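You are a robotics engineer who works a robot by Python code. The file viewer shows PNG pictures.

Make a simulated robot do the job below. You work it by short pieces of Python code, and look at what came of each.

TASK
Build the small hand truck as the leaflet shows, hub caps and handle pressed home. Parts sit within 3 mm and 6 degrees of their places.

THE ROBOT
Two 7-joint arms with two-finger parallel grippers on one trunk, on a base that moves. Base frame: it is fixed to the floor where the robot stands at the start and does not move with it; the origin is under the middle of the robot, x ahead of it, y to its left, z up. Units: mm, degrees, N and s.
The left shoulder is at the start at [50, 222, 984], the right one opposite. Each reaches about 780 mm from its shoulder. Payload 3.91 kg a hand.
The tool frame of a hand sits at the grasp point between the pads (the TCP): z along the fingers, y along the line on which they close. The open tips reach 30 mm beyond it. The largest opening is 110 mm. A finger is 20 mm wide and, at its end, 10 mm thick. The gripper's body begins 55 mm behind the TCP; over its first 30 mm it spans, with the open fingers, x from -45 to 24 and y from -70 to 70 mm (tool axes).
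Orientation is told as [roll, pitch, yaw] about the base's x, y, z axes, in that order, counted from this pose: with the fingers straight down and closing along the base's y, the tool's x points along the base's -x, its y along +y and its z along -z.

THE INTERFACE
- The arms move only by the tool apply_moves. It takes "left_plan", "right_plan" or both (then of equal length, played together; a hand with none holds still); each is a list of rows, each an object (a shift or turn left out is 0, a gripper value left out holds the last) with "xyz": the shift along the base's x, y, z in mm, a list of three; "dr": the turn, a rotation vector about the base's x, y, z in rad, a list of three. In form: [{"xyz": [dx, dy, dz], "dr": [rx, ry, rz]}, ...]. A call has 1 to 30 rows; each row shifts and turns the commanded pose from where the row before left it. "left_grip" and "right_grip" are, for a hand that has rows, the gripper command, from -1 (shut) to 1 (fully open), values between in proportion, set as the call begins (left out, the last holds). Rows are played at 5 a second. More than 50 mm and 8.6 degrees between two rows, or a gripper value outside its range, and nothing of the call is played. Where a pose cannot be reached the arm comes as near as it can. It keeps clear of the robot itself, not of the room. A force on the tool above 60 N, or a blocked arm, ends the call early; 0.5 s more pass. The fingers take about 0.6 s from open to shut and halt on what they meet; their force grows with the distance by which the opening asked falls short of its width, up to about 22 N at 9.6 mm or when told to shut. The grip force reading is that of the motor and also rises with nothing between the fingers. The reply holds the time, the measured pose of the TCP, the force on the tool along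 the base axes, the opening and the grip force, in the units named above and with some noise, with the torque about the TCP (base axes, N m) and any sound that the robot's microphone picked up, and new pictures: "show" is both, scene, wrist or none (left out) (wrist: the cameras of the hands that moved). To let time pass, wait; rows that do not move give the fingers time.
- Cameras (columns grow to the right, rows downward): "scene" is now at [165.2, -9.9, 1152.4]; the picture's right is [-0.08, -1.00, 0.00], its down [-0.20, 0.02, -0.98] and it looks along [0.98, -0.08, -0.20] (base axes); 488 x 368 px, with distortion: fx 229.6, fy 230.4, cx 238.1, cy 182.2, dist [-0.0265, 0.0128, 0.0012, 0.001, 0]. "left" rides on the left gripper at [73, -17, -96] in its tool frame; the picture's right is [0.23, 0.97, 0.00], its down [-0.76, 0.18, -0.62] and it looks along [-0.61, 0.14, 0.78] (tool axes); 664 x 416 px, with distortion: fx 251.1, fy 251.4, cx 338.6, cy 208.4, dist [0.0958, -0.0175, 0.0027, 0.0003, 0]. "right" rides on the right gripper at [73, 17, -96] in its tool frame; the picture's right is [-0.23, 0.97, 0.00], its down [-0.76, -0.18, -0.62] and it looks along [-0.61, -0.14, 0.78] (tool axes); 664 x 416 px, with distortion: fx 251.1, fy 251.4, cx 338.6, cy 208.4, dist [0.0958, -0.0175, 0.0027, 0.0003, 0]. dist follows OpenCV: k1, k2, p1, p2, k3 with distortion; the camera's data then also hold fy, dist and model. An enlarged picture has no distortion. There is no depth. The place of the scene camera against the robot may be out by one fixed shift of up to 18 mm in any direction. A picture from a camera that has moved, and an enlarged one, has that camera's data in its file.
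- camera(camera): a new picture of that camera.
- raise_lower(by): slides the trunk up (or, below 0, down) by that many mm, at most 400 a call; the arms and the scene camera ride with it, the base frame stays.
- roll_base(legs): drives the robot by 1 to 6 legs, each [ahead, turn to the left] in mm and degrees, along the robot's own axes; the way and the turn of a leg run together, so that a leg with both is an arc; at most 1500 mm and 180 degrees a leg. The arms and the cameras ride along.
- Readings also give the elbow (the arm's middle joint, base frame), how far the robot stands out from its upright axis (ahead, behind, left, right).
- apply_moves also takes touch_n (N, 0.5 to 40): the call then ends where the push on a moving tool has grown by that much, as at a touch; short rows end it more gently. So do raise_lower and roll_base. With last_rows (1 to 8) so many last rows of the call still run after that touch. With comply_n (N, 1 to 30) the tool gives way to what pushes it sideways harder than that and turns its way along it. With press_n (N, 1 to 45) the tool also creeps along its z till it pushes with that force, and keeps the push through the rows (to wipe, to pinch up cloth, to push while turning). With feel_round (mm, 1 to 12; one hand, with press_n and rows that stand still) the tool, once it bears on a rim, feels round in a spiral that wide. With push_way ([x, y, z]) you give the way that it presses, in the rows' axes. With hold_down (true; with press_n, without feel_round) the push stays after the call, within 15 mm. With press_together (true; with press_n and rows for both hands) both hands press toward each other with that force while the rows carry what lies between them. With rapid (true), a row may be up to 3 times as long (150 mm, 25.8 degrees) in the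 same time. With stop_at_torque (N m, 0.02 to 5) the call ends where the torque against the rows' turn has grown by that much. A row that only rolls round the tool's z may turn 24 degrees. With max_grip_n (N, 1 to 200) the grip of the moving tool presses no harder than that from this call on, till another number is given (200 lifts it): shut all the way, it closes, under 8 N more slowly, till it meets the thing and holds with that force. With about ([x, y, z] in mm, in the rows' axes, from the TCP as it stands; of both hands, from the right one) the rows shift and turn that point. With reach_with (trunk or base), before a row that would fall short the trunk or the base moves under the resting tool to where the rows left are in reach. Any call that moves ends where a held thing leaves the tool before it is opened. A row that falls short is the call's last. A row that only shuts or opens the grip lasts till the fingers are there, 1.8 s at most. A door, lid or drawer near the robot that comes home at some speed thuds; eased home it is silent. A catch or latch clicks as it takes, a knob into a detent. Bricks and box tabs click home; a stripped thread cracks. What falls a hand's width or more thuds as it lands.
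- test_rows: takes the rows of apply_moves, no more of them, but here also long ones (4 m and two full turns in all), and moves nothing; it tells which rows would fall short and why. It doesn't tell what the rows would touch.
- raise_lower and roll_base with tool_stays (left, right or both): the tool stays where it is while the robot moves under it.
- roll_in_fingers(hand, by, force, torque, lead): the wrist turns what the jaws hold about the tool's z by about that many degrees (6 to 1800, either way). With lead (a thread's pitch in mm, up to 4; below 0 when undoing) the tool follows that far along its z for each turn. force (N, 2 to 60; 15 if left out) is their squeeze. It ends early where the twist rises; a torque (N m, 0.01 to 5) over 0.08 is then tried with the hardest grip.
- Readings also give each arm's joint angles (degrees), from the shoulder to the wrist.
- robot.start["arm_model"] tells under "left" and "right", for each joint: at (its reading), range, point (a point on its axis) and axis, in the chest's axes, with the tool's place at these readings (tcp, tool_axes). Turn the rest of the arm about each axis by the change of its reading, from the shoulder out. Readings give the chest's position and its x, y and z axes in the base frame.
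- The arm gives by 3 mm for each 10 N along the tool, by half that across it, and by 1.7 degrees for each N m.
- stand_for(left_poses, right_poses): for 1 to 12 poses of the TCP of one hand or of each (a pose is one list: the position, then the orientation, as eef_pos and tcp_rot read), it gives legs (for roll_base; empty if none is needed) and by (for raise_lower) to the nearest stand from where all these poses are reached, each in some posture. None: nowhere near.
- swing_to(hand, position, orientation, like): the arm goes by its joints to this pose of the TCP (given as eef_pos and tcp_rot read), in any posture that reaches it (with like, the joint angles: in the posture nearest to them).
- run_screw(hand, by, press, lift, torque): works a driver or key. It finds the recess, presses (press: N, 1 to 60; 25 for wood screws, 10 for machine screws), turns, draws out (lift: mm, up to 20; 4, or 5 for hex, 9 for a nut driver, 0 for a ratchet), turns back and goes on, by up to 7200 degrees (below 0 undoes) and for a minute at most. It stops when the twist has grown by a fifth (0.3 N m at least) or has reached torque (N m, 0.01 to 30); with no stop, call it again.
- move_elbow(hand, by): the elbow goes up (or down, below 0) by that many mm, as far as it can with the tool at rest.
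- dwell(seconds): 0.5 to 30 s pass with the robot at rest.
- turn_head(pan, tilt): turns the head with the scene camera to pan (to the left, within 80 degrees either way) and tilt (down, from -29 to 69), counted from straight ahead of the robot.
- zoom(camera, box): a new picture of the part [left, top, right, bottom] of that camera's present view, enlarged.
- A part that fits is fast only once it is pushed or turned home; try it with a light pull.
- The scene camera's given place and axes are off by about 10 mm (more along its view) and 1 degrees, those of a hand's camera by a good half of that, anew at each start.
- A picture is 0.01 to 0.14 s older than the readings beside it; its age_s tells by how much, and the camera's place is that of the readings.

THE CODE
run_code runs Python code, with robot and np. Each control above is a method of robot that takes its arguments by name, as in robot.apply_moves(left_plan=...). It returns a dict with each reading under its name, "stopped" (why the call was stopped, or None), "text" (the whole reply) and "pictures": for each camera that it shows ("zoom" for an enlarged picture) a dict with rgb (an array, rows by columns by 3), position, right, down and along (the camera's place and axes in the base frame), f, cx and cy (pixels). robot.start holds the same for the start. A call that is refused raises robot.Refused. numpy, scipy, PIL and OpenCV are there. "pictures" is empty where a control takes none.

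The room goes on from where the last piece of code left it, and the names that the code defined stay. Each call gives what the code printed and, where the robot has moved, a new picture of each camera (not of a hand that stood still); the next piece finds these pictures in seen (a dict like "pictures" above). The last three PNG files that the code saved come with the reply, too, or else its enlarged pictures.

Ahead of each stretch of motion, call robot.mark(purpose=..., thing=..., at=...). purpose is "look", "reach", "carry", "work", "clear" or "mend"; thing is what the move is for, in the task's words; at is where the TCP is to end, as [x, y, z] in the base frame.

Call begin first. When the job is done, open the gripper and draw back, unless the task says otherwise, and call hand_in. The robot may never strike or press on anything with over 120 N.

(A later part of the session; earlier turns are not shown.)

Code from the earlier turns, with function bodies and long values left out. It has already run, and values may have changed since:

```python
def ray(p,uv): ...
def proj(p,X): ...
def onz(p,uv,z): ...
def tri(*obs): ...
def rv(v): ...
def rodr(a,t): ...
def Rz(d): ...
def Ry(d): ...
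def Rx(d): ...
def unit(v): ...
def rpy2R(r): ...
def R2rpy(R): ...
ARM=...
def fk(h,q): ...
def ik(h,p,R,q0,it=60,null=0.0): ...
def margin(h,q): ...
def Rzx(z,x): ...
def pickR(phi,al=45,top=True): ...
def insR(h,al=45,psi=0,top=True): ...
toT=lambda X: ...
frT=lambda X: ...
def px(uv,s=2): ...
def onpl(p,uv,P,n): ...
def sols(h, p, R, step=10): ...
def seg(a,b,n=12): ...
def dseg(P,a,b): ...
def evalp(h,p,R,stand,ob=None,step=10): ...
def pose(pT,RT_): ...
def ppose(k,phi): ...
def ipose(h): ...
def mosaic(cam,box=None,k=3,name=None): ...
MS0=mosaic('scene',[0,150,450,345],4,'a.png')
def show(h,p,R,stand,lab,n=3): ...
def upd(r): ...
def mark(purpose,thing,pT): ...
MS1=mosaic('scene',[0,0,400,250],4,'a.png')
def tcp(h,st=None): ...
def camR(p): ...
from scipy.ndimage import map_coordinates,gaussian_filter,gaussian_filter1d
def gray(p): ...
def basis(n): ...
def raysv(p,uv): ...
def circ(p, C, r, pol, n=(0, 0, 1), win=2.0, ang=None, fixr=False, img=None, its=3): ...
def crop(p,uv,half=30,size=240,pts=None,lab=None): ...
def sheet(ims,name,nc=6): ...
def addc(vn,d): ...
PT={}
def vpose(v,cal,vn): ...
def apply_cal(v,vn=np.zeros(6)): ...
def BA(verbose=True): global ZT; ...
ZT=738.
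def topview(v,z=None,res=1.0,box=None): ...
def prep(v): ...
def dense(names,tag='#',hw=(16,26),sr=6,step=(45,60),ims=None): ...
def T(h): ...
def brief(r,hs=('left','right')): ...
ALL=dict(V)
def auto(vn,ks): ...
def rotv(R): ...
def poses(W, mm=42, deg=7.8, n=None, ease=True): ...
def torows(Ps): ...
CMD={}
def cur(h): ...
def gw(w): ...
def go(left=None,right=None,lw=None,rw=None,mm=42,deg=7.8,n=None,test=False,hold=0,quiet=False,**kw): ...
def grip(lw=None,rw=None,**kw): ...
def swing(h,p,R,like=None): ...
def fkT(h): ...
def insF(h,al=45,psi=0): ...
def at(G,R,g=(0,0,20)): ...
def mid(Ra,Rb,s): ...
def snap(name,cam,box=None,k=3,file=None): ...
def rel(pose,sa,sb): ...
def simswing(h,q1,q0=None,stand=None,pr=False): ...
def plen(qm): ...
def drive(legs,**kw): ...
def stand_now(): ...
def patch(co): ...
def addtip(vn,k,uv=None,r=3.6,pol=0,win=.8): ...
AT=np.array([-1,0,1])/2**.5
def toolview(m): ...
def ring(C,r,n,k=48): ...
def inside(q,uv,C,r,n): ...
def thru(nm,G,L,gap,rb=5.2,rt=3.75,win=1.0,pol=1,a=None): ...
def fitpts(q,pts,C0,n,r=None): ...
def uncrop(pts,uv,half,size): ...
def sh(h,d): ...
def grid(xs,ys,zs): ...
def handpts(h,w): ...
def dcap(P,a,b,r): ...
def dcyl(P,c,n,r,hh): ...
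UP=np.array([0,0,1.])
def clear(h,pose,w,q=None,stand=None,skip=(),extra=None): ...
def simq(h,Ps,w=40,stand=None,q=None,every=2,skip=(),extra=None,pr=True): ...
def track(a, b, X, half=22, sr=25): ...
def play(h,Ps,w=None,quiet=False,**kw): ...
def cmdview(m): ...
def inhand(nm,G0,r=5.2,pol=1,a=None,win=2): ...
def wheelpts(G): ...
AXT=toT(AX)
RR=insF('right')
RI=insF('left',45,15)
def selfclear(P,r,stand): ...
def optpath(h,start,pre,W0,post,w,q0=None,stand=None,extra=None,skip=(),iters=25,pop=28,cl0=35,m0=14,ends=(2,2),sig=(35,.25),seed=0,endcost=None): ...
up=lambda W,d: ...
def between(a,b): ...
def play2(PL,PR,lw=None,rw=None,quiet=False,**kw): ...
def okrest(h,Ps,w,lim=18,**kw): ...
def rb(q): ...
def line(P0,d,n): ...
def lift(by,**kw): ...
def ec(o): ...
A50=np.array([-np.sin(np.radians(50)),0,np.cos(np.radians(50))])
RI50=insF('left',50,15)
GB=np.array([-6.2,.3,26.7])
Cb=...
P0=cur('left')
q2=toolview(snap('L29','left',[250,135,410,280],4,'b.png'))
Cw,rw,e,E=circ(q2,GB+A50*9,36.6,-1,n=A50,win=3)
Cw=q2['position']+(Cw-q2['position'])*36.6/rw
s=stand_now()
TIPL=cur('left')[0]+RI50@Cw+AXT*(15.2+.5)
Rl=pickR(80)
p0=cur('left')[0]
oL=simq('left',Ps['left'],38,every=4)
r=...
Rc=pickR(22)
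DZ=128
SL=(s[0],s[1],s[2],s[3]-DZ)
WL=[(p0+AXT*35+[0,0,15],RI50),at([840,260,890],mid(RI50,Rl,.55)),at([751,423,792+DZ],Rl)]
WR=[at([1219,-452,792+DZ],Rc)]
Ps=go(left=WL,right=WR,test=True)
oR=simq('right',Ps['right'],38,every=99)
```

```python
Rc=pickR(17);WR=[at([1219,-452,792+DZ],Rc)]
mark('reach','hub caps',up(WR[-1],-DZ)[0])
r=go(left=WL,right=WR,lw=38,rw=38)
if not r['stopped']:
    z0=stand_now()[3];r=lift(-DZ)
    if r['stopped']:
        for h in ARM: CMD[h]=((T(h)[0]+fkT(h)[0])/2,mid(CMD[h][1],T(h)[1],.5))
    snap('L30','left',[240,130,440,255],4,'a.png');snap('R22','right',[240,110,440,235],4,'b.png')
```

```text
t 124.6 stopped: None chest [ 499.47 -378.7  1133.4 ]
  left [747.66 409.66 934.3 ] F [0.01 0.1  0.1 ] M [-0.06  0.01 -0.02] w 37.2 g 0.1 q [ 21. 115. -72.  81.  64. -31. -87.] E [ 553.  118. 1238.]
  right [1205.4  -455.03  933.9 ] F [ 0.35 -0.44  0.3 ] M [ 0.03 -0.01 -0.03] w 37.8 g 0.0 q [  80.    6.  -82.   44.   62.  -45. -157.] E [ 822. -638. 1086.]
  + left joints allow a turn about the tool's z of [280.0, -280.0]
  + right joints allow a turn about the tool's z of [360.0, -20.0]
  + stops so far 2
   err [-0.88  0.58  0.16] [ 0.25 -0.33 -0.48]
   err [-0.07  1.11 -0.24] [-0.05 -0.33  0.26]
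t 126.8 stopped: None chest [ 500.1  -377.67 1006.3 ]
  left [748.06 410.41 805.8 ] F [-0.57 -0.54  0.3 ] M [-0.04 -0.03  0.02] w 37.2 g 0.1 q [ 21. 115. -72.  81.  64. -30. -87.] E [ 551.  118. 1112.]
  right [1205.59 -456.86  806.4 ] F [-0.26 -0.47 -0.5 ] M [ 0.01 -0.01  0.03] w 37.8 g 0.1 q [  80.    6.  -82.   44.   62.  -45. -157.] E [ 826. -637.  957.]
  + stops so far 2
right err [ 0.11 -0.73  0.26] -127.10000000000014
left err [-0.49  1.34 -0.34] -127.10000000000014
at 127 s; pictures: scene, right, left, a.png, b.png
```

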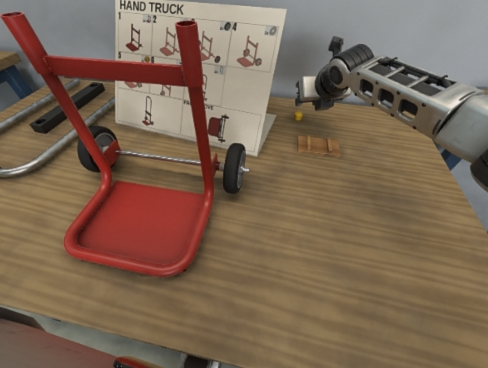

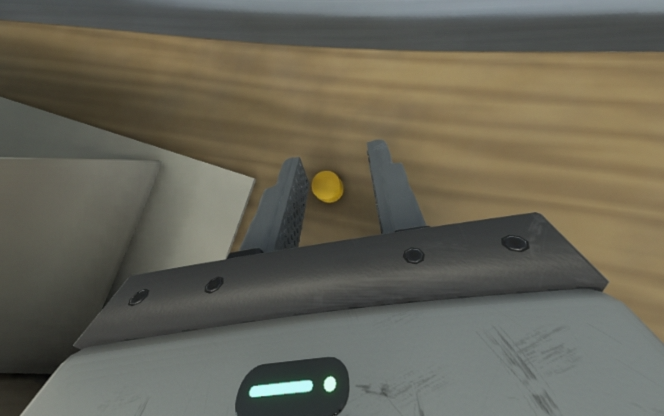

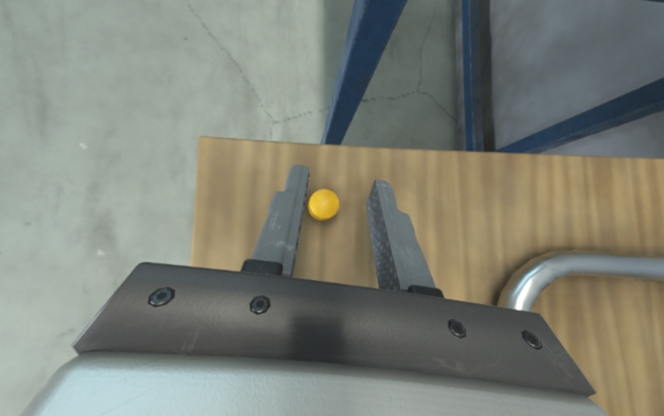

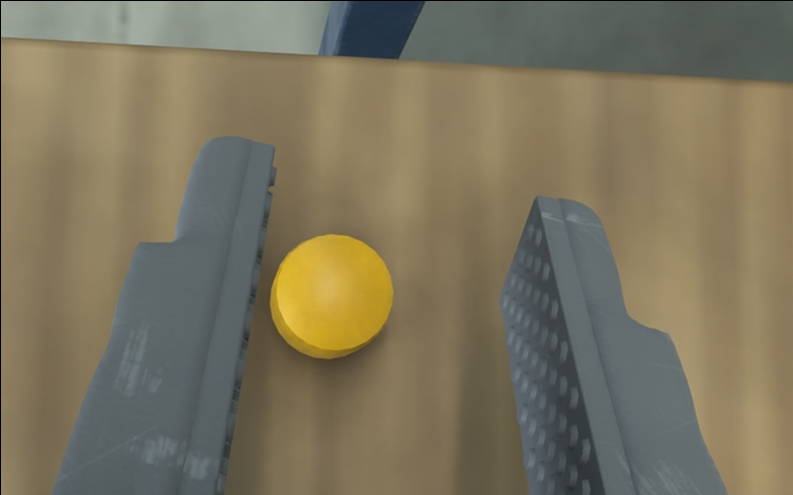

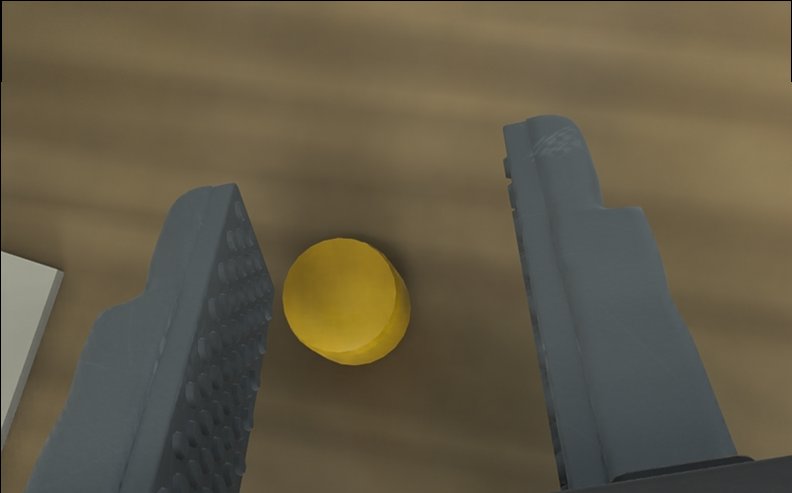

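```python
def yel(q): x=q['rgb'].astype(float); return gaussian_filter((x[...,0]-x[...,2])/(x.sum(2)+10)*200,.8)
q=cmdview(ALL['L30']);CL,rl,e=fitpts(q,[(277,292),(283,265),(303,243),(335,234),(366,244),(387,265),(394,293),(385,325),(362,345),(335,351),(305,342),(285,321)],onz(q,(335,292),753.4),UP);print(CL,rl,e)
q=cmdview(ALL['R22']);CR,rr,e=fitpts(q,[(283,297),(290,270),(312,246),(343,238),(372,246),(391,268),(396,295),(388,324),(366,346),(338,353),(308,346),(289,324)],onz(q,(340,295),753.4),UP);print(CR,rr,e)
Cf_,rf,e=fitpts(q,[(403,281),(410,300),(408,326),(395,349),(372,363),(350,365),(330,360)],CR-[0,0,15.8],UP,10.6);print(Cf_,e)
WL=[at([CL[0],CL[1],ZT+3.4+14.14],Rl)];WR=[at([CR[0],CR[1],778],Rc),at([CR[0],CR[1],ZT+3.2+14.14],Rc)]
mark('reach','hub caps',WR[-1][0])
r=go(left=WL,right=WR,mm=15)
snap('L31','left',[285,160,395,229],6,'a.png');snap('R23','right',[285,140,395,209],6,'b.png');
```

```text
[746.78 423.83 753.4 ] 10.518168761620025 0.04194711898177964
[1218.11 -437.72  753.4 ] 10.466747701396287 0.07235838196373716
[1217.87 -437.81  737.6 ] 0.07807614529902704
t 127.8 stopped: None chest [ 500.09 -377.77 1006.3 ]
  left [744.39 409.24 768.4 ] F [-0.49 -0.75  0.8 ] M [0.03 0.05 0.  ] w 37.3 g 0.0 q [ 21. 111. -75.  79.  57. -29. -80.] E [ 560.  126. 1089.]
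  right [1203.82 -442.15  768.1 ] F [-0.01 -0.1   0.1 ] M [-0.02  0.03 -0.01] w 37.8 g 0.0 q [  77.    2.  -83.   39.   60.  -41. -156.] E [ 823. -619.  937.]
  + left joints allow a turn about the tool's z of [270.0, -320.0]
  + right joints allow a turn about the tool's z of [360.0, -20.0]
  + stops so far 2
   err [ 0.07 -0.67 -0.93] [ 0.17 -0.17 -0.14]
   err [-0.77 -0.29 -1.03] [-0.05 -0.33  0.26]
at 128 s; pictures: scene, right, left, a.png, b.png
```

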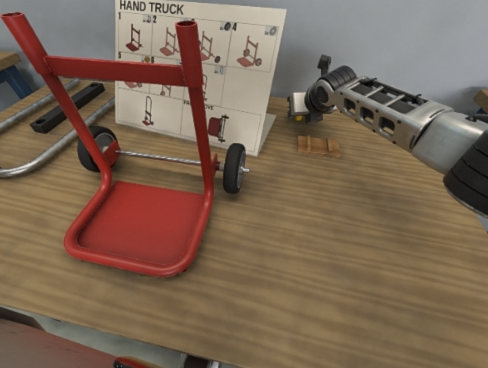

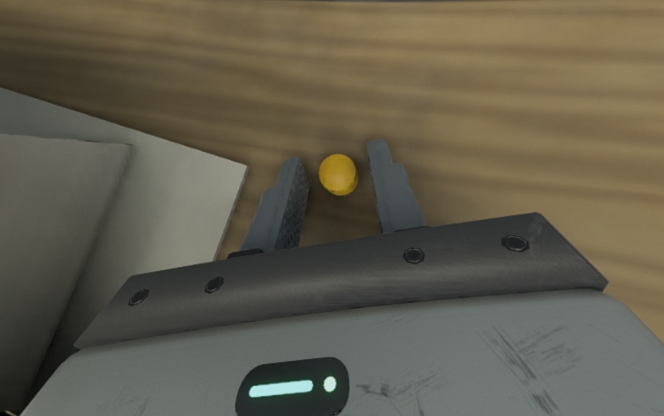

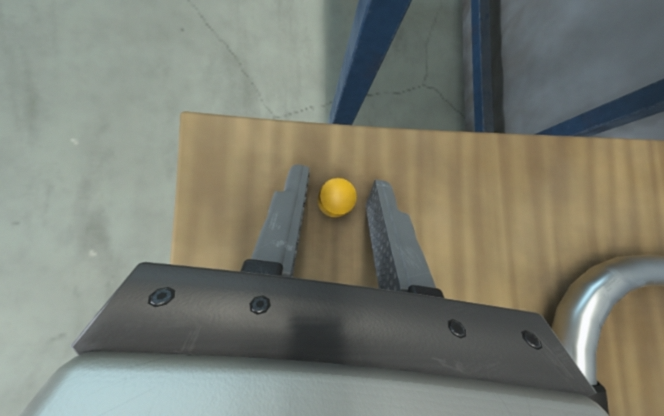

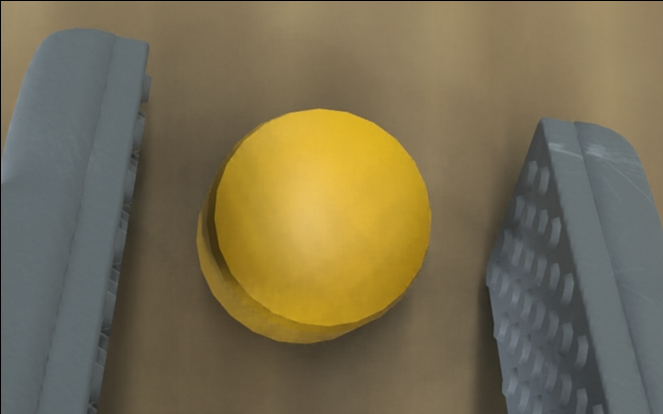

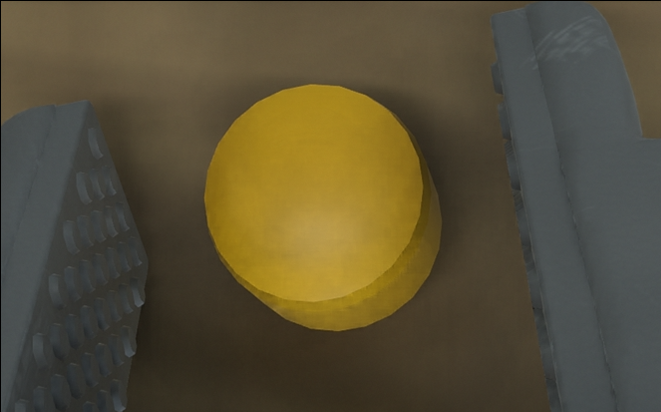

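```python
for nm,pts in (('L31',[(215,215),(228,162),(270,120),(320,109),(380,125),(420,172),(431,220),(415,275),(378,311),(322,326),(268,311),(230,272)]),('R23',[(205,197),(218,142),(255,102),(310,84),(365,96),(408,135),(423,190),(410,245),(372,286),(316,302),(260,288),(222,250)])):
    q=toolview(ALL[nm]);C,rr,e=fitpts(q,pts,np.array([0,0,20])+AT*1.5,AT);print(C,rr,e)
r=grip(lw=0,rw=0)
snap('L32','left',[285,160,395,229],6,'a.png');snap('R24','right',[285,140,395,209],6,'b.png')
GC=np.array([0,0,20])+AT*1.3
TIPR=np.array([929.6,-331.2,792.0])
WL=[at([752,412,795],mid(Rl,RI,.06)),at([860,200,850],mid(Rl,RI,.6)),at(TIPL+AXT*(16+22)+[0,0,5],RI,GC)]
WR=[at([1208,-450,790],mid(Rc,RR,.03)),at([1040,-455,830],mid(Rc,RR,.5)),at(TIPR-AXT*(16+22)+[0,0,5],RR,GC)]
Ps=go(left=WL,right=WR,test=True);PsL=Ps['left']+[at(TIPL+AXT*(16+6),RI,GC)];PsR=Ps['right']+[at(TIPR-AXT*(16+6),RR,GC)]
oL=simq('left',PsL,21,every=99);oR=simq('right',PsR,21,every=99);print([round(x[3]) for x in oL],[round(x[3]) for x in oR])
```

```text
[-0.74 -0.14 21.38] 10.483443284370846 0.05653112669647076
[-0.39  0.62 21.73] 10.39662374046258 0.11934866872467047
t 128.4 stopped: None chest [ 500.1  -377.67 1006.3 ]
  left [744.19 409.26 768.4 ] F [-0.49 -0.75 -0.5 ] M [ 0.    0.01 -0.01] w 21.3 g 22.1 q [ 21. 111. -75.  79.  57. -29. -80.] E [ 560.  126. 1089.]
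  right [1203.72 -442.14  768.  ] F [0.38 0.66 0.6 ] M [-0.   -0.01 -0.02] w 20.8 g 22.0 q [  77.    2.  -83.   40.   59.  -41. -156.] E [ 823. -619.  937.]
  + left_mean force [0.15, -0.14, 0.53]
  + right_mean force [0.28, -0.05, -0.24]
  + left joints allow a turn about the tool's z of [270.0, -320.0]
  + right joints allow a turn about the tool's z of [360.0, -20.0]
  + stops so far 2
19 rows: every row is in reach
0 [744. 410. 769.] [ 21. 111. -75.  80.  57. -29. -80.] e0 m36 c3 table [ 560.  127. 1090.]
20 [938.  58. 806.] [  23.   80.  -25.   73.  129.  -84. -111.] e0 m31 c13 axle [626. 129. 960.]
  worst e 0 m 27 (3, 'table')
0 [1205. -442.  769.] [  77.    3.  -83.   39.   60.  -41. -156.] e0 m16 c3 table [ 824. -618.  939.]
20 [ 929. -369.  806.] [ 59.  26. -63. 100.  86. -66. -31.] e0 m44 c9 axle [ 766. -734.  873.]
  worst e 0 m 16 (3, 'table')
[3, 17, 42, 53, 62, 70, 78, 84, 83, 82, 83, 82, 78, 73, 67, 65, 63, 59, 37, 27, 13] [3, 21, 30, 35, 41, 46, 50, 55, 61, 67, 68, 70, 72, 69, 66, 63, 59, 47, 32, 24, 9]
at 128 s; pictures: scene, right, left, a.png, b.png
```

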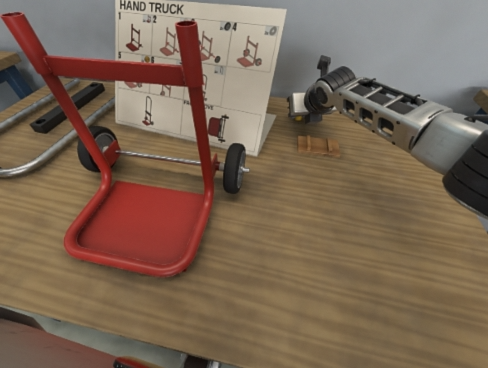

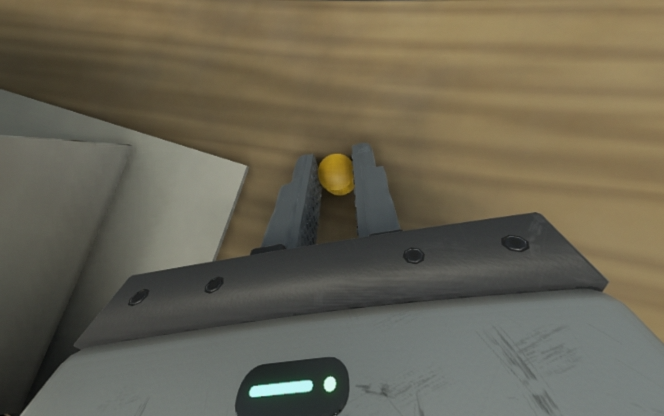

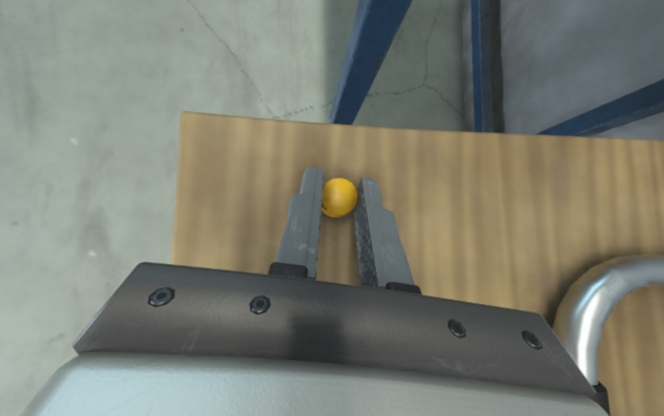

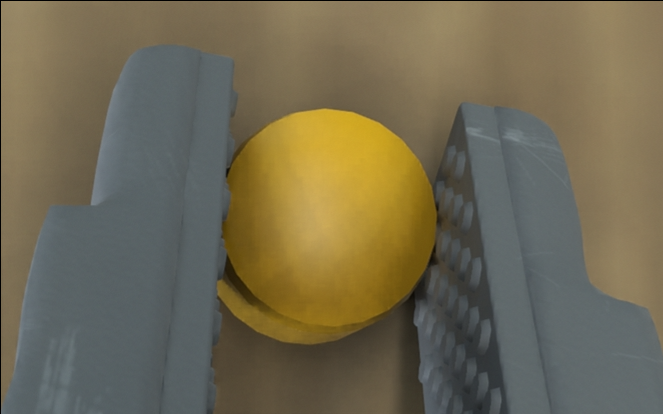

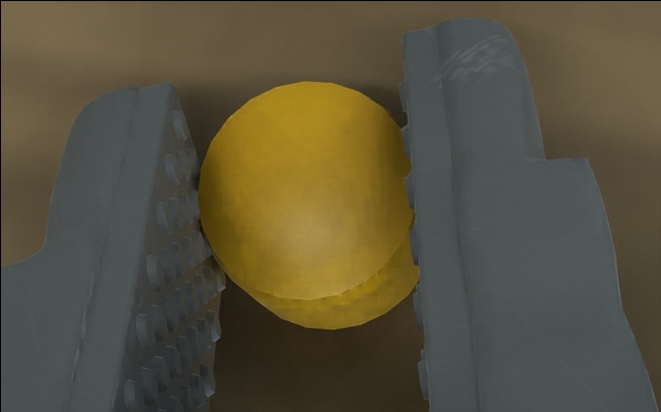

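```python
mark('carry','hub caps',PsR[-1][0])
r=play2(PsL,PsR)
GCAP={}
def capfit(h,nm,G0):
    q=toolview(ALL[nm]);A,B,_=basis(AT)
    ang=[t for t in range(0,360,3) if (A*np.cos(np.radians(t))+B*np.sin(np.radians(t)))@unit([1,0.9 if h=='left' else -0.9,1])>.45]
    C,rr,e,E=circ(q,G0,10.45,-1,n=AT,win=1.5,ang=ang,fixr=True,img=yel(q))
    ang=[t for t in range(0,360,3) if (A*np.cos(np.radians(t))+B*np.sin(np.radians(t)))@unit([1,0.2 if h=='left' else -0.2,1])<-.72]
    C2,r2,e2,E2=circ(q,C+AT*15.8,10.8,-1,n=AT,win=1.5,ang=ang,fixr=True,img=yel(q))
    return C,C2,np.vstack([E,E2])
def wheelfit(nm,G,dist,a=AT):
    q=toolview(ALL[nm]);Cw,rw,e,E=circ(q,G+a*dist,36.6,-1,n=a,win=3,ang=np.arange(0,360,3));return q['position']+(Cw-q['position'])*36.6/rw,e,E
def capcheck(tag,dist,hs=('left','right')):
    out={};ims=[]
    for h in hs:
        nm=h[0].upper()+tag;m=snap(nm,h,[250,125,410,280] if h=='left' else [255,100,430,250],5)
        C,C2,E=capfit(h,nm,GCAP.get(h,GC));GCAP[h]=C;Cw,e,Ew=wheelfit(nm,C,dist);R=cur(h)[1]
        ax=(Cw-C)@AT;d=R@(Cw-C-AT*ax);out[h]=(d,ax)
        print(h,'cap',C,'mouth off',R@(C2-C-AT*15.8),'wheel face at %.2f'%ax,'axle off',d,'e %.3f'%e)
        q=toolview(m);ims.append(crop(q,proj(q,C+AT*15),370,700,pts=np.vstack([E,Ew])))
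    sheet(ims,'a.png');return out
o=capcheck('33',37)
snap('S15','scene',[210,140,290,200],6,'c.png');
```

```text
t 132.9 stopped: None chest [ 499.23 -378.17 1004.6 ]
  left [939.03  60.14 806.3 ] F [-0.16 -0.48  0.7 ] M [ 0.01 -0.   -0.01] w 21.3 g 22.1 q [  27.   81.  -29.   72.  130.  -84. -112.] E [629. 127. 964.]
  right [ 927.65 -368.03  806.2 ] F [-0.47 -0.55 -0.1 ] M [ 0.03  0.02 -0.02] w 20.8 g 22.1 q [ 60.  26. -64.  99.  87. -65. -31.] E [ 767. -737.  872.]
  + left joints allow a turn about the tool's z of [60.0, -280.0]
  + right joints allow a turn about the tool's z of [200.0, -140.0]
  + stops so far 2
   err [1.21 1.72 0.35] [ 0.14 -0.15  0.51]
   err [-0.97  0.6   0.06] [ 0.1  -0.07  0.23]
left cap [-0.55  0.36 21.29] mouth off [-0.26  0.01  0.33] wheel face at 37.83 axle off [-2.34  0.06  0.58] e 0.007
right cap [-0.09  0.06 21.74] mouth off [ 0.05 -0.    0.14] wheel face at 36.09 axle off [ 2.59 -0.07  2.09] e 0.085
at 133 s; pictures: scene, right, left, a.png, c.png
```

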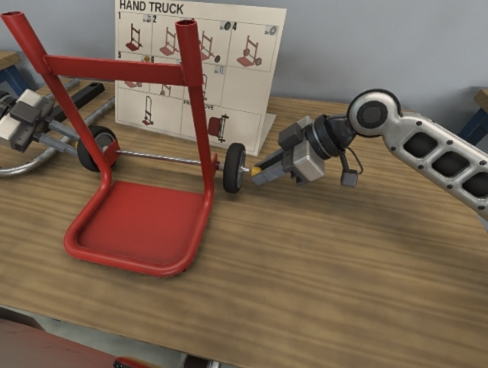

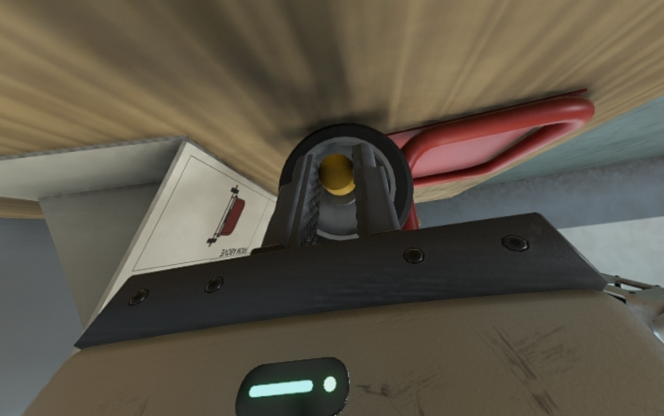

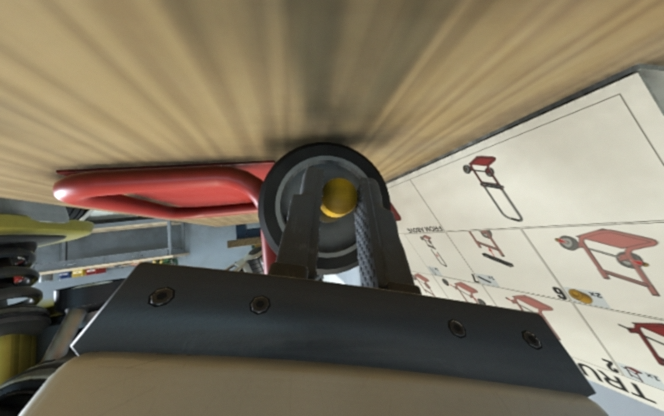

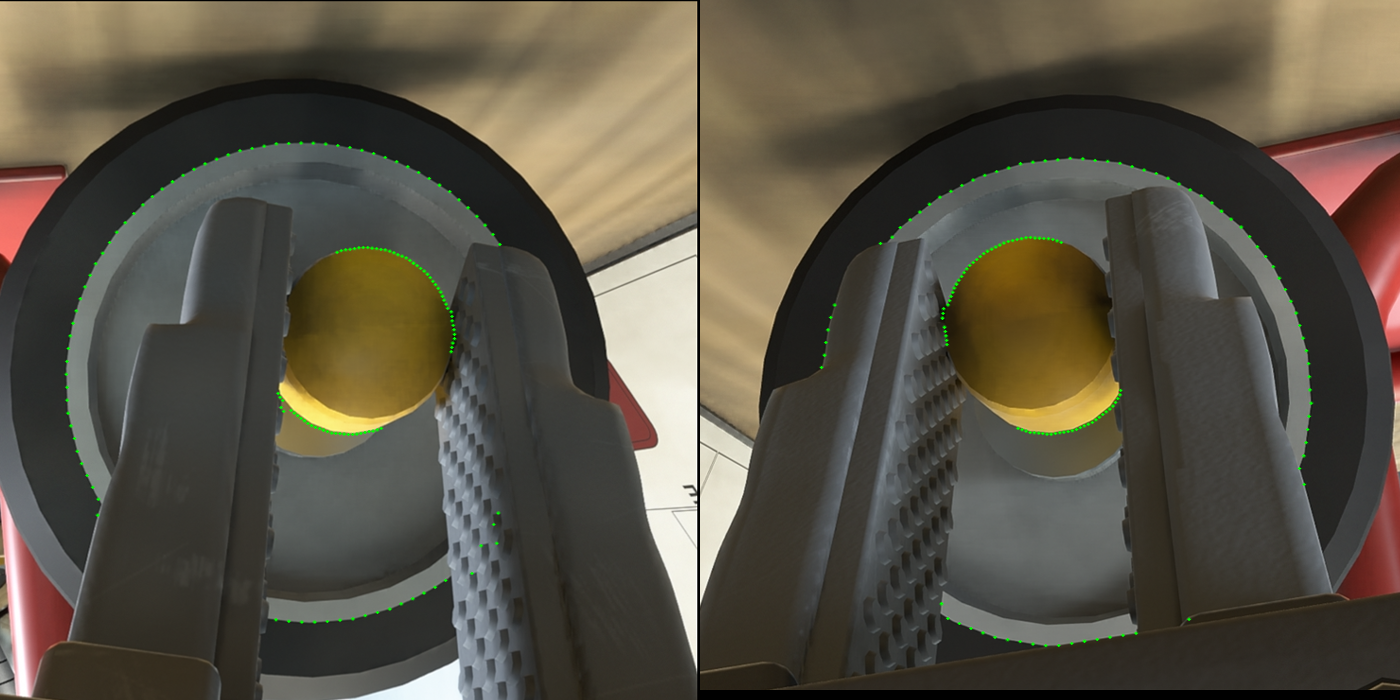

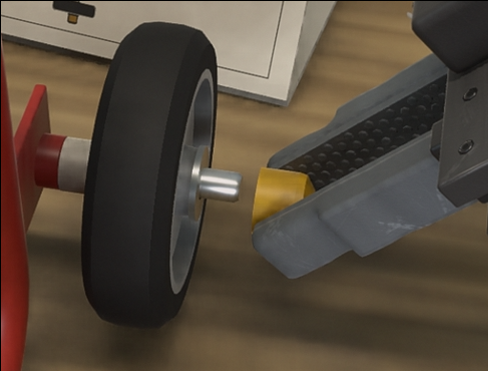

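```python
def sockets(nm,box,guess=None,z=1042.0):
    m=snap(nm,'scene',box,5);out=[];ims=[]
    for k in ('soL','soR'):
        X=PT[k] if guess is None else frT(guess[k])
        C,rr,e,E=circ(m,np.r_[X[:2],z],9.75,1,win=2.5);out.append(toT(C));print(k,toT(C),rr,e);ims.append(crop(m,proj(m,C),90,400,pts=E))
    d=out[0]-out[1];print('yaw',-np.degrees(np.arctan2(d[0],d[1])),np.linalg.norm(d));sheet(ims,'c.png');return out
so=sockets('S16',[0,0,230,60])
tl=T('left')[0]+RI@GCAP['left']+o['left'][0];tr=T('right')[0]+RR@GCAP['right']+o['right'][0];print(tl,tr,-np.degrees(np.arctan2(*(tl-tr)[:2])))
WL=sh('left',o['left'][0]+[.1,0,.1]-AXT*(o['left'][1]-33));WR=sh('right',o['right'][0]+[0,0,.1]+AXT*(o['right'][1]-33))
r=go(left=[WL],right=[WR],n=2)
o=capcheck('34',33)
```

```text
soL [ 896.    -44.38 1042.  ] 9.732005251395504 0.14158133661045813
soR [ 889.51 -264.53 1042.  ] 9.746129380381142 0.07371653945672207
yaw -1.6887471118170507 220.2400166376244
[940.42  44.65 792.81] [ 930.59 -352.66  792.98] -1.418039007794455
t 133.6 stopped: None chest [ 499.36 -377.98 1004.6 ]
  left [936.01  53.45 805.5 ] F [-0.11 -0.09 -0.3 ] M [0.01 0.02 0.01] w 21.3 g 22.5 q [  25.   82.  -29.   74.  132.  -82. -112.] E [623. 129. 967.]
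  right [ 931.22 -365.93  808.8 ] F [ 0.19 -0.12  1.3 ] M [ 0.02  0.02 -0.01] w 20.8 g 22.8 q [ 61.  25. -64.  98.  87. -66. -32.] E [ 770. -734.  877.]
  + left joints allow a turn about the tool's z of [60.0, -280.0]
  + right joints allow a turn about the tool's z of [200.0, -140.0]
  + stops so far 2
   err [ 0.56 -0.2  -1.13] [ 0.14 -0.15  0.41]
   err [-0.07 -0.32  0.47] [ 0.1  -0.14  0.26]
left cap [-0.54  0.35 21.3 ] mouth off [-0.29  0.01  0.34] wheel face at 32.59 axle off [ 0.79 -0.02  0.94] e 0.004
right cap [-0.1   0.05 21.74] mouth off [ 0.11 -0.    0.18] wheel face at 33.19 axle off [-1.16  0.03 -0.84] e 0.085
at 134 s; pictures: scene, right, left, c.png, a.png
```

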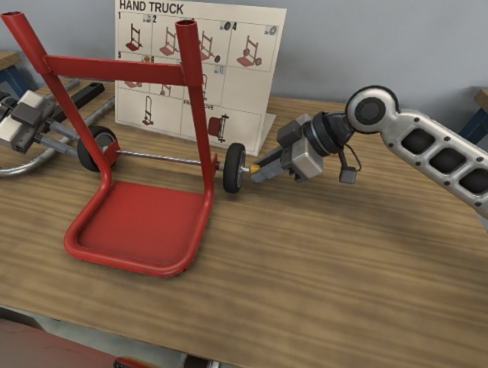

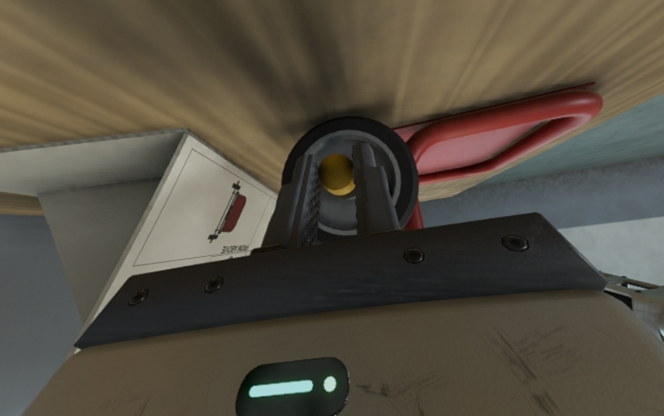

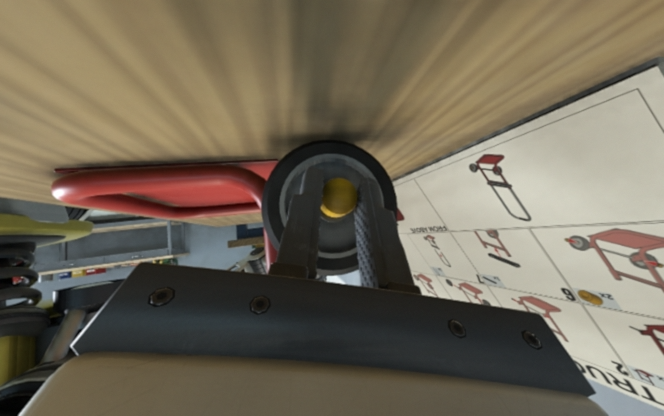

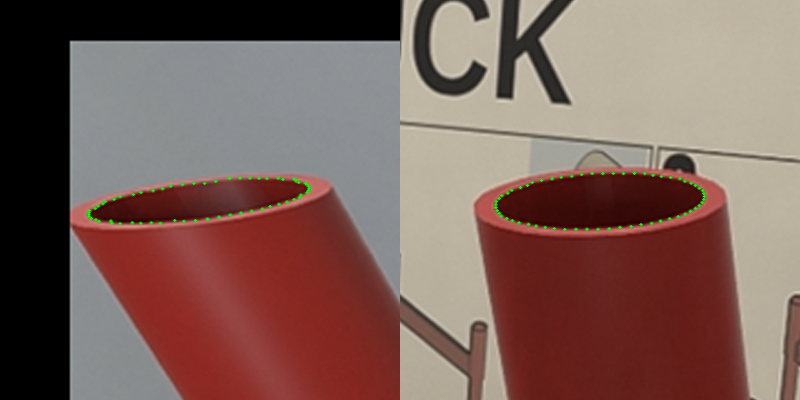

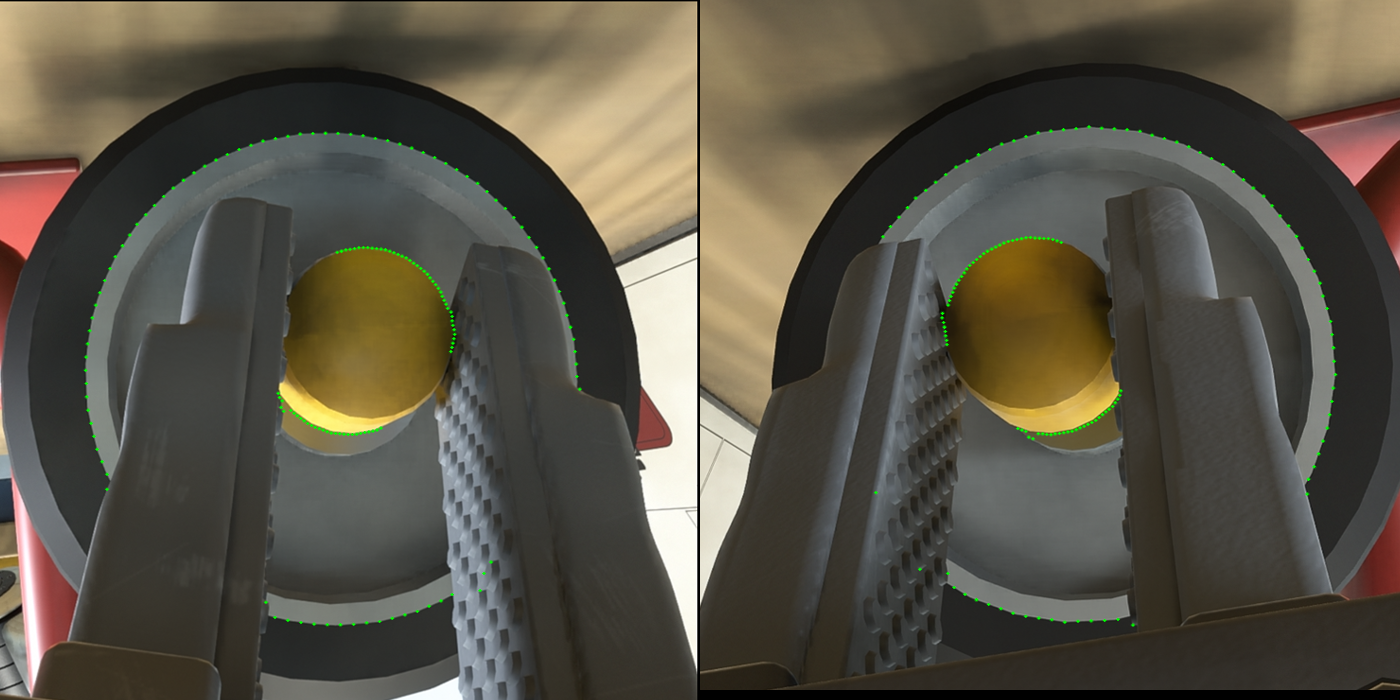

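```python
WL=sh('left',np.array([.85,0,.75])-AXT*.7);WR=sh('right',np.array([-1.0,0,-.65])+AXT*1.2)
r=go(left=[WL],right=[WR],n=1)
o=capcheck('35',32)
```

```text
t 134.2 stopped: None chest [ 499.35 -378.08 1004.6 ]
  left [938.07  52.1  805.5 ] F [-0.71 -0.02  0.4 ] M [0.01 0.01 0.02] w 21.3 g 22.3 q [  25.   82.  -29.   74.  131.  -82. -111.] E [624. 132. 964.]
  right [ 929.33 -364.9   806.5 ] F [-0.62 -0.13 -1.  ] M [ 0.01 -0.01  0.05] w 20.8 g 21.7 q [ 61.  25. -64.  99.  87. -65. -31.] E [ 772. -734.  879.]
  + left joints allow a turn about the tool's z of [60.0, -280.0]
  + right joints allow a turn about the tool's z of [200.0, -140.0]
  + stops so far 2
   err [ 1.78 -0.85 -1.88] [ 0.14 -0.15  0.41]
   err [-0.99 -0.49 -1.18] [-0.1  -0.14  0.36]
left cap [-0.54  0.35 21.29] mouth off [-0.28  0.01  0.34] wheel face at 31.66 axle off [-0.25  0.01 -0.14] e 0.003
right cap [-0.09  0.04 21.74] mouth off [ 0.09 -0.    0.17] wheel face at 31.64 axle off [-0.33  0.01  0.15] e 0.085
at 134 s; pictures: scene, a.png
```

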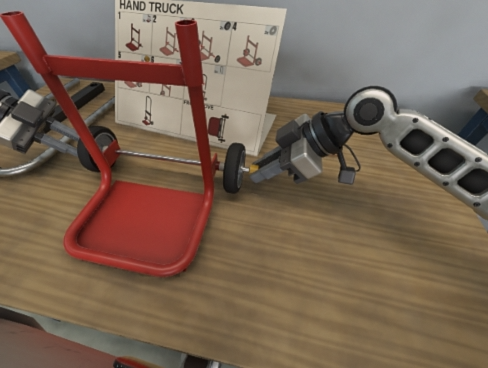

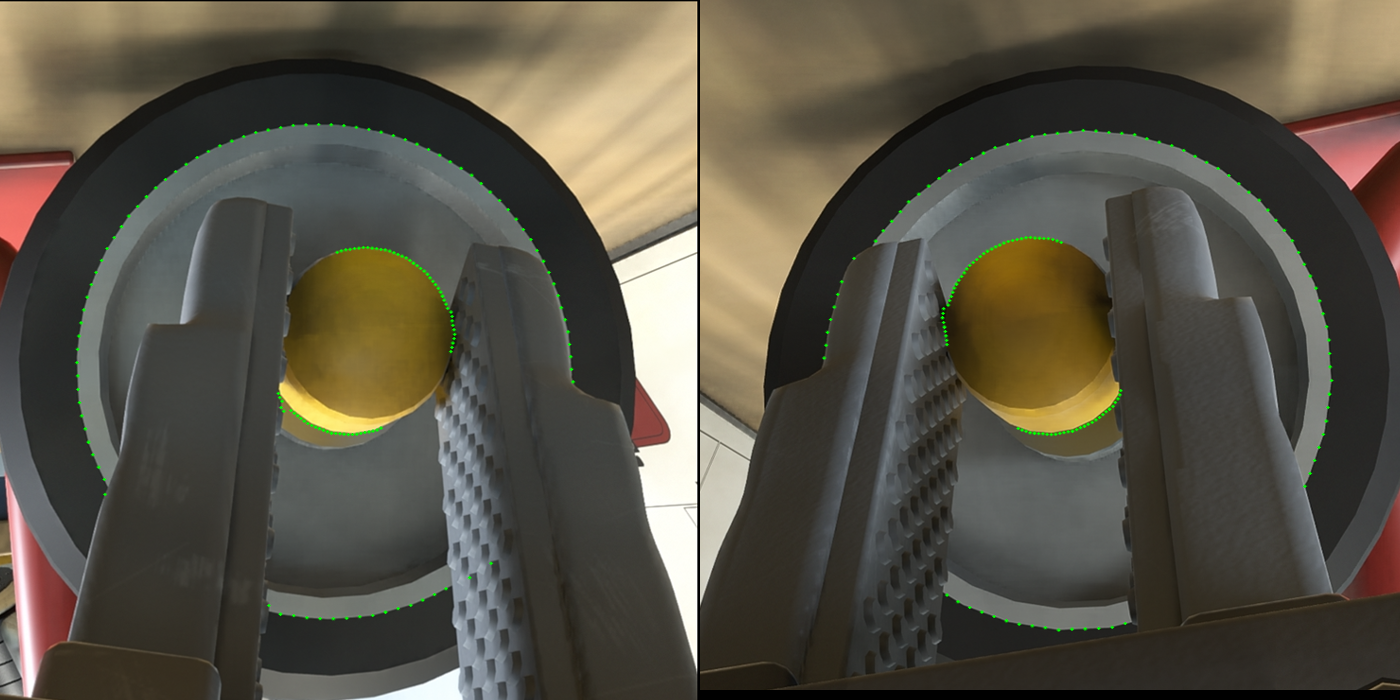

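```python
L0c,R0c=cur('left'),cur('right')
mark('work','hub caps',R0c[0]+AXT*13)
r=play2([L0c]+line(L0c,-AXT*9,6),[R0c]+line(R0c,AXT*9,6),touch_n=9)
print((L0c[0]-T('left')[0])@AXT,(T('right')[0]-R0c[0])@AXT)
o=capcheck('36',25)
snap('S17','scene',[210,140,290,200],6,'c.png');
```

```text
t 135.8 stopped: None chest [ 499.29 -377.68 1004.6 ]
  left [936.98  48.9  808.2 ] F [ 0.92  6.84 -0.3 ] M [ 0.14 -0.04  0.1 ] w 21.3 g 22.6 q [  24.   83.  -29.   76.  132.  -80. -110.] E [625. 129. 971.]
  right [ 931.13 -355.75  806.6 ] F [-2.13 -0.95  1.2 ] M [0.01 0.03 0.05] w 20.8 g 21.9 q [ 61.  24. -64.  98.  86. -65. -30.] E [ 773. -723.  876.]
  + left joints allow a turn about the tool's z of [60.0, -280.0]
  + right joints allow a turn about the tool's z of [200.0, -140.0]
  + stops so far 2
   err [0.93 4.95 0.82] [ 0.74 -0.24  0.64]
   err [ 0.57 -0.34 -1.08] [-0.1  -0.07  0.43]
4.027262294996324 8.67910712908596
left cap [-0.54  0.37 21.3 ] mouth off [-0.78  0.02  1.33] wheel face at 29.80 axle off [ 1.   -0.03 -0.41] e 0.013
right cap [-0.08  0.06 21.75] mouth off [-0.46  0.01  1.51] wheel face at 20.02 axle off [-0.06  0.   -0.13] e 0.075
at 136 s; pictures: scene, right, left, a.png, c.png
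```

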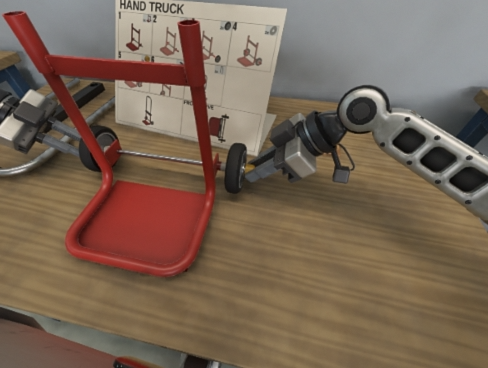

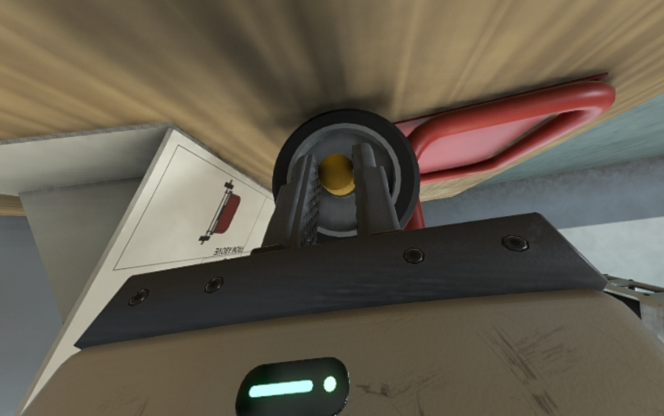

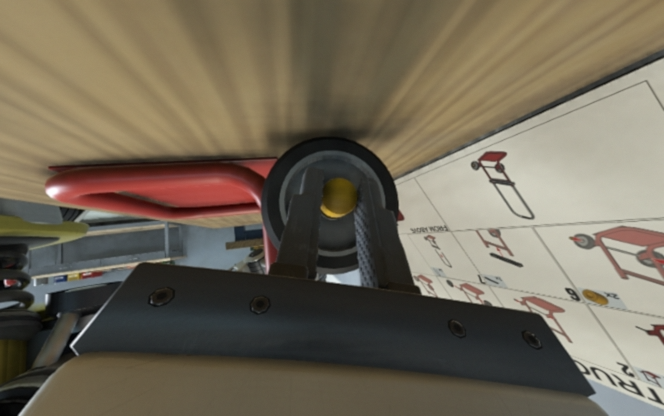

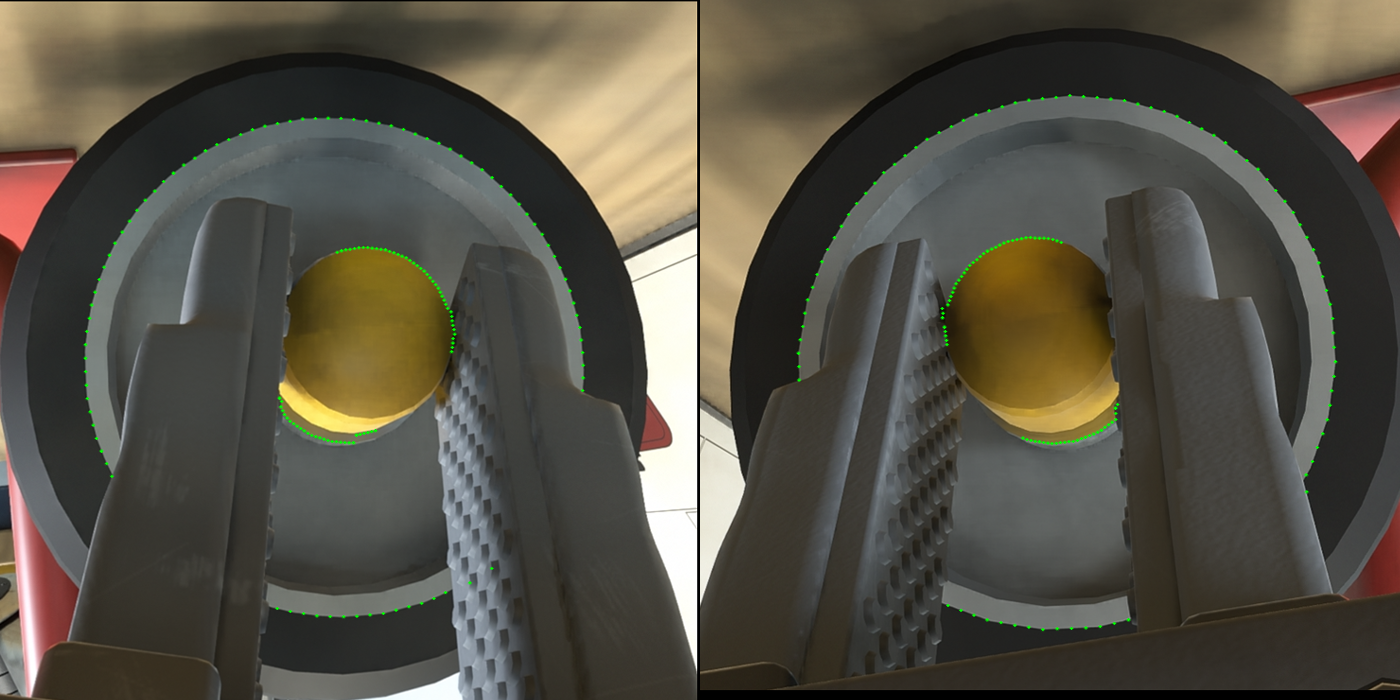

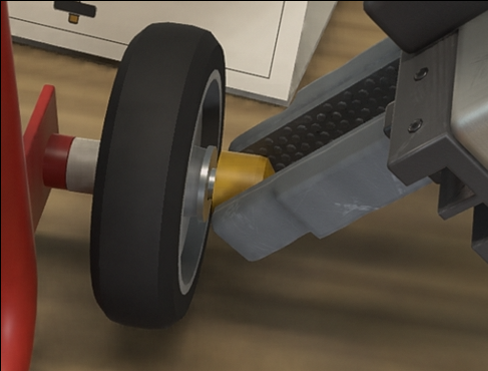

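```python
mark('mend','left hub cap',cur('left')[0])
r=go(left=[sh('left',AXT*2.2+[.9,0,-.2])],n=2)
o=capcheck('37',29,['left'])
```

```text
t 136.2 stopped: None chest [ 499.38 -377.79 1004.6 ]
  left [936.99  49.   808.1 ] F [ 0.12  3.51 -1.5 ] M [ 0.08 -0.03  0.09] w 21.3 g 22.3 q [  24.   83.  -29.   76.  132.  -80. -110.] E [625. 129. 971.]
  + left joints allow a turn about the tool's z of [60.0, -280.0]
  + stops so far 2
   err [-0.02  2.85  0.92] [ 0.45 -0.16  0.64]
left cap [-0.54  0.36 21.29] mouth off [-0.78  0.02  1.3 ] wheel face at 29.78 axle off [ 1.06 -0.03 -0.41] e 0.008
at 136 s; pictures: scene, a.png
```

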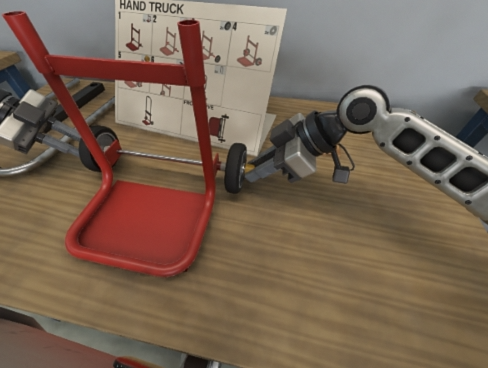

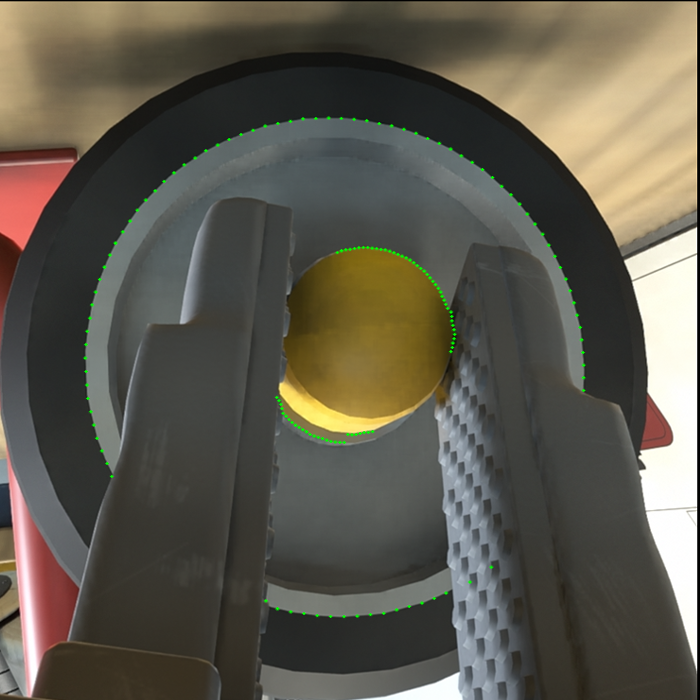

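```python
r=go(left=[sh('left',AXT*2.4+[.8,0,-.5])],n=2)
o=capcheck('38',30,['left'])
```

```text
t 136.9 stopped: None chest [ 499.35 -378.08 1004.6 ]
  left [937.96  49.49 804.8 ] F [ 0.7  -0.89  0.7 ] M [-0.03 -0.01 -0.01] w 21.3 g 22.0 q [  25.   82.  -29.   75.  131.  -81. -111.] E [624. 129. 967.]
  + left joints allow a turn about the tool's z of [60.0, -280.0]
  + stops so far 2
   err [ 0.08  0.94 -1.88] [ 0.14 -0.15  0.21]
left cap [-0.54  0.36 21.3 ] mouth off [-0.27  0.01  0.34] wheel face at 29.56 axle off [ 0.16 -0.    0.18] e 0.007
at 137 s; pictures: scene, a.png
```

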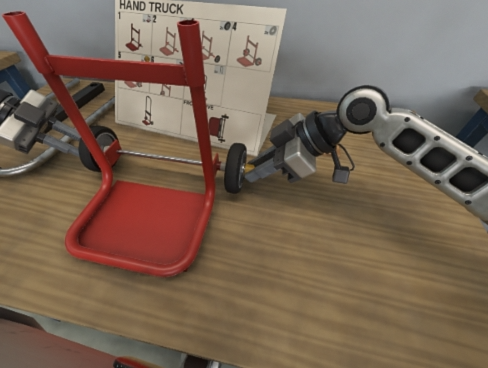

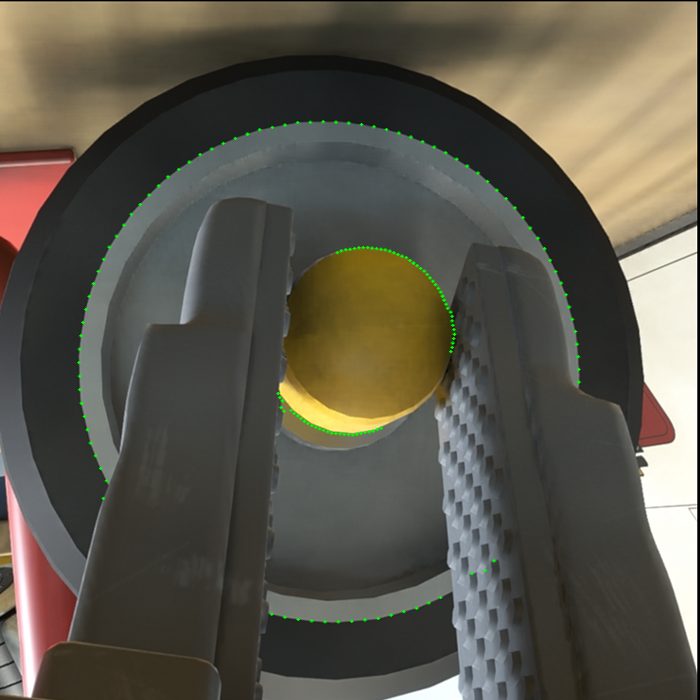

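```python
L0c=cur('left')
mark('work','left hub cap',L0c[0]-AXT*10)
L1=sh('left',-AXT*1.5+[.3,0,-.25])
r=play('left',[L0c,L1]+line(L1,-AXT*8,4),touch_n=5)
print((L0c[0]-T('left')[0])@AXT)
o=capcheck('39',21)
```

```text
t 138.2 stopped: None chest [ 499.35 -378.08 1004.6 ]
  left [937.93  39.12 806.3 ] F [ 1.41  0.84 -0.5 ] M [ 0.   -0.05  0.03] w 21.3 g 21.9 q [  24.   83.  -29.   78.  132.  -80. -110.] E [621. 131. 967.]
  + left joints allow a turn about the tool's z of [60.0, -280.0]
  + stops so far 2
   err [ 0.01  0.07 -0.13] [ 0.14 -0.15  0.31]
9.424698443329474
left cap [-0.53  0.37 21.31] mouth off [-0.24  0.01  0.31] wheel face at 21.20 axle off [-0.15  0.   -0.02] e 0.007
right cap [-0.08  0.05 21.75] mouth off [-0.42  0.01  1.46] wheel face at 19.84 axle off [-0.05  0.   -0.16] e 0.085
at 138 s; pictures: scene, left, a.png
```

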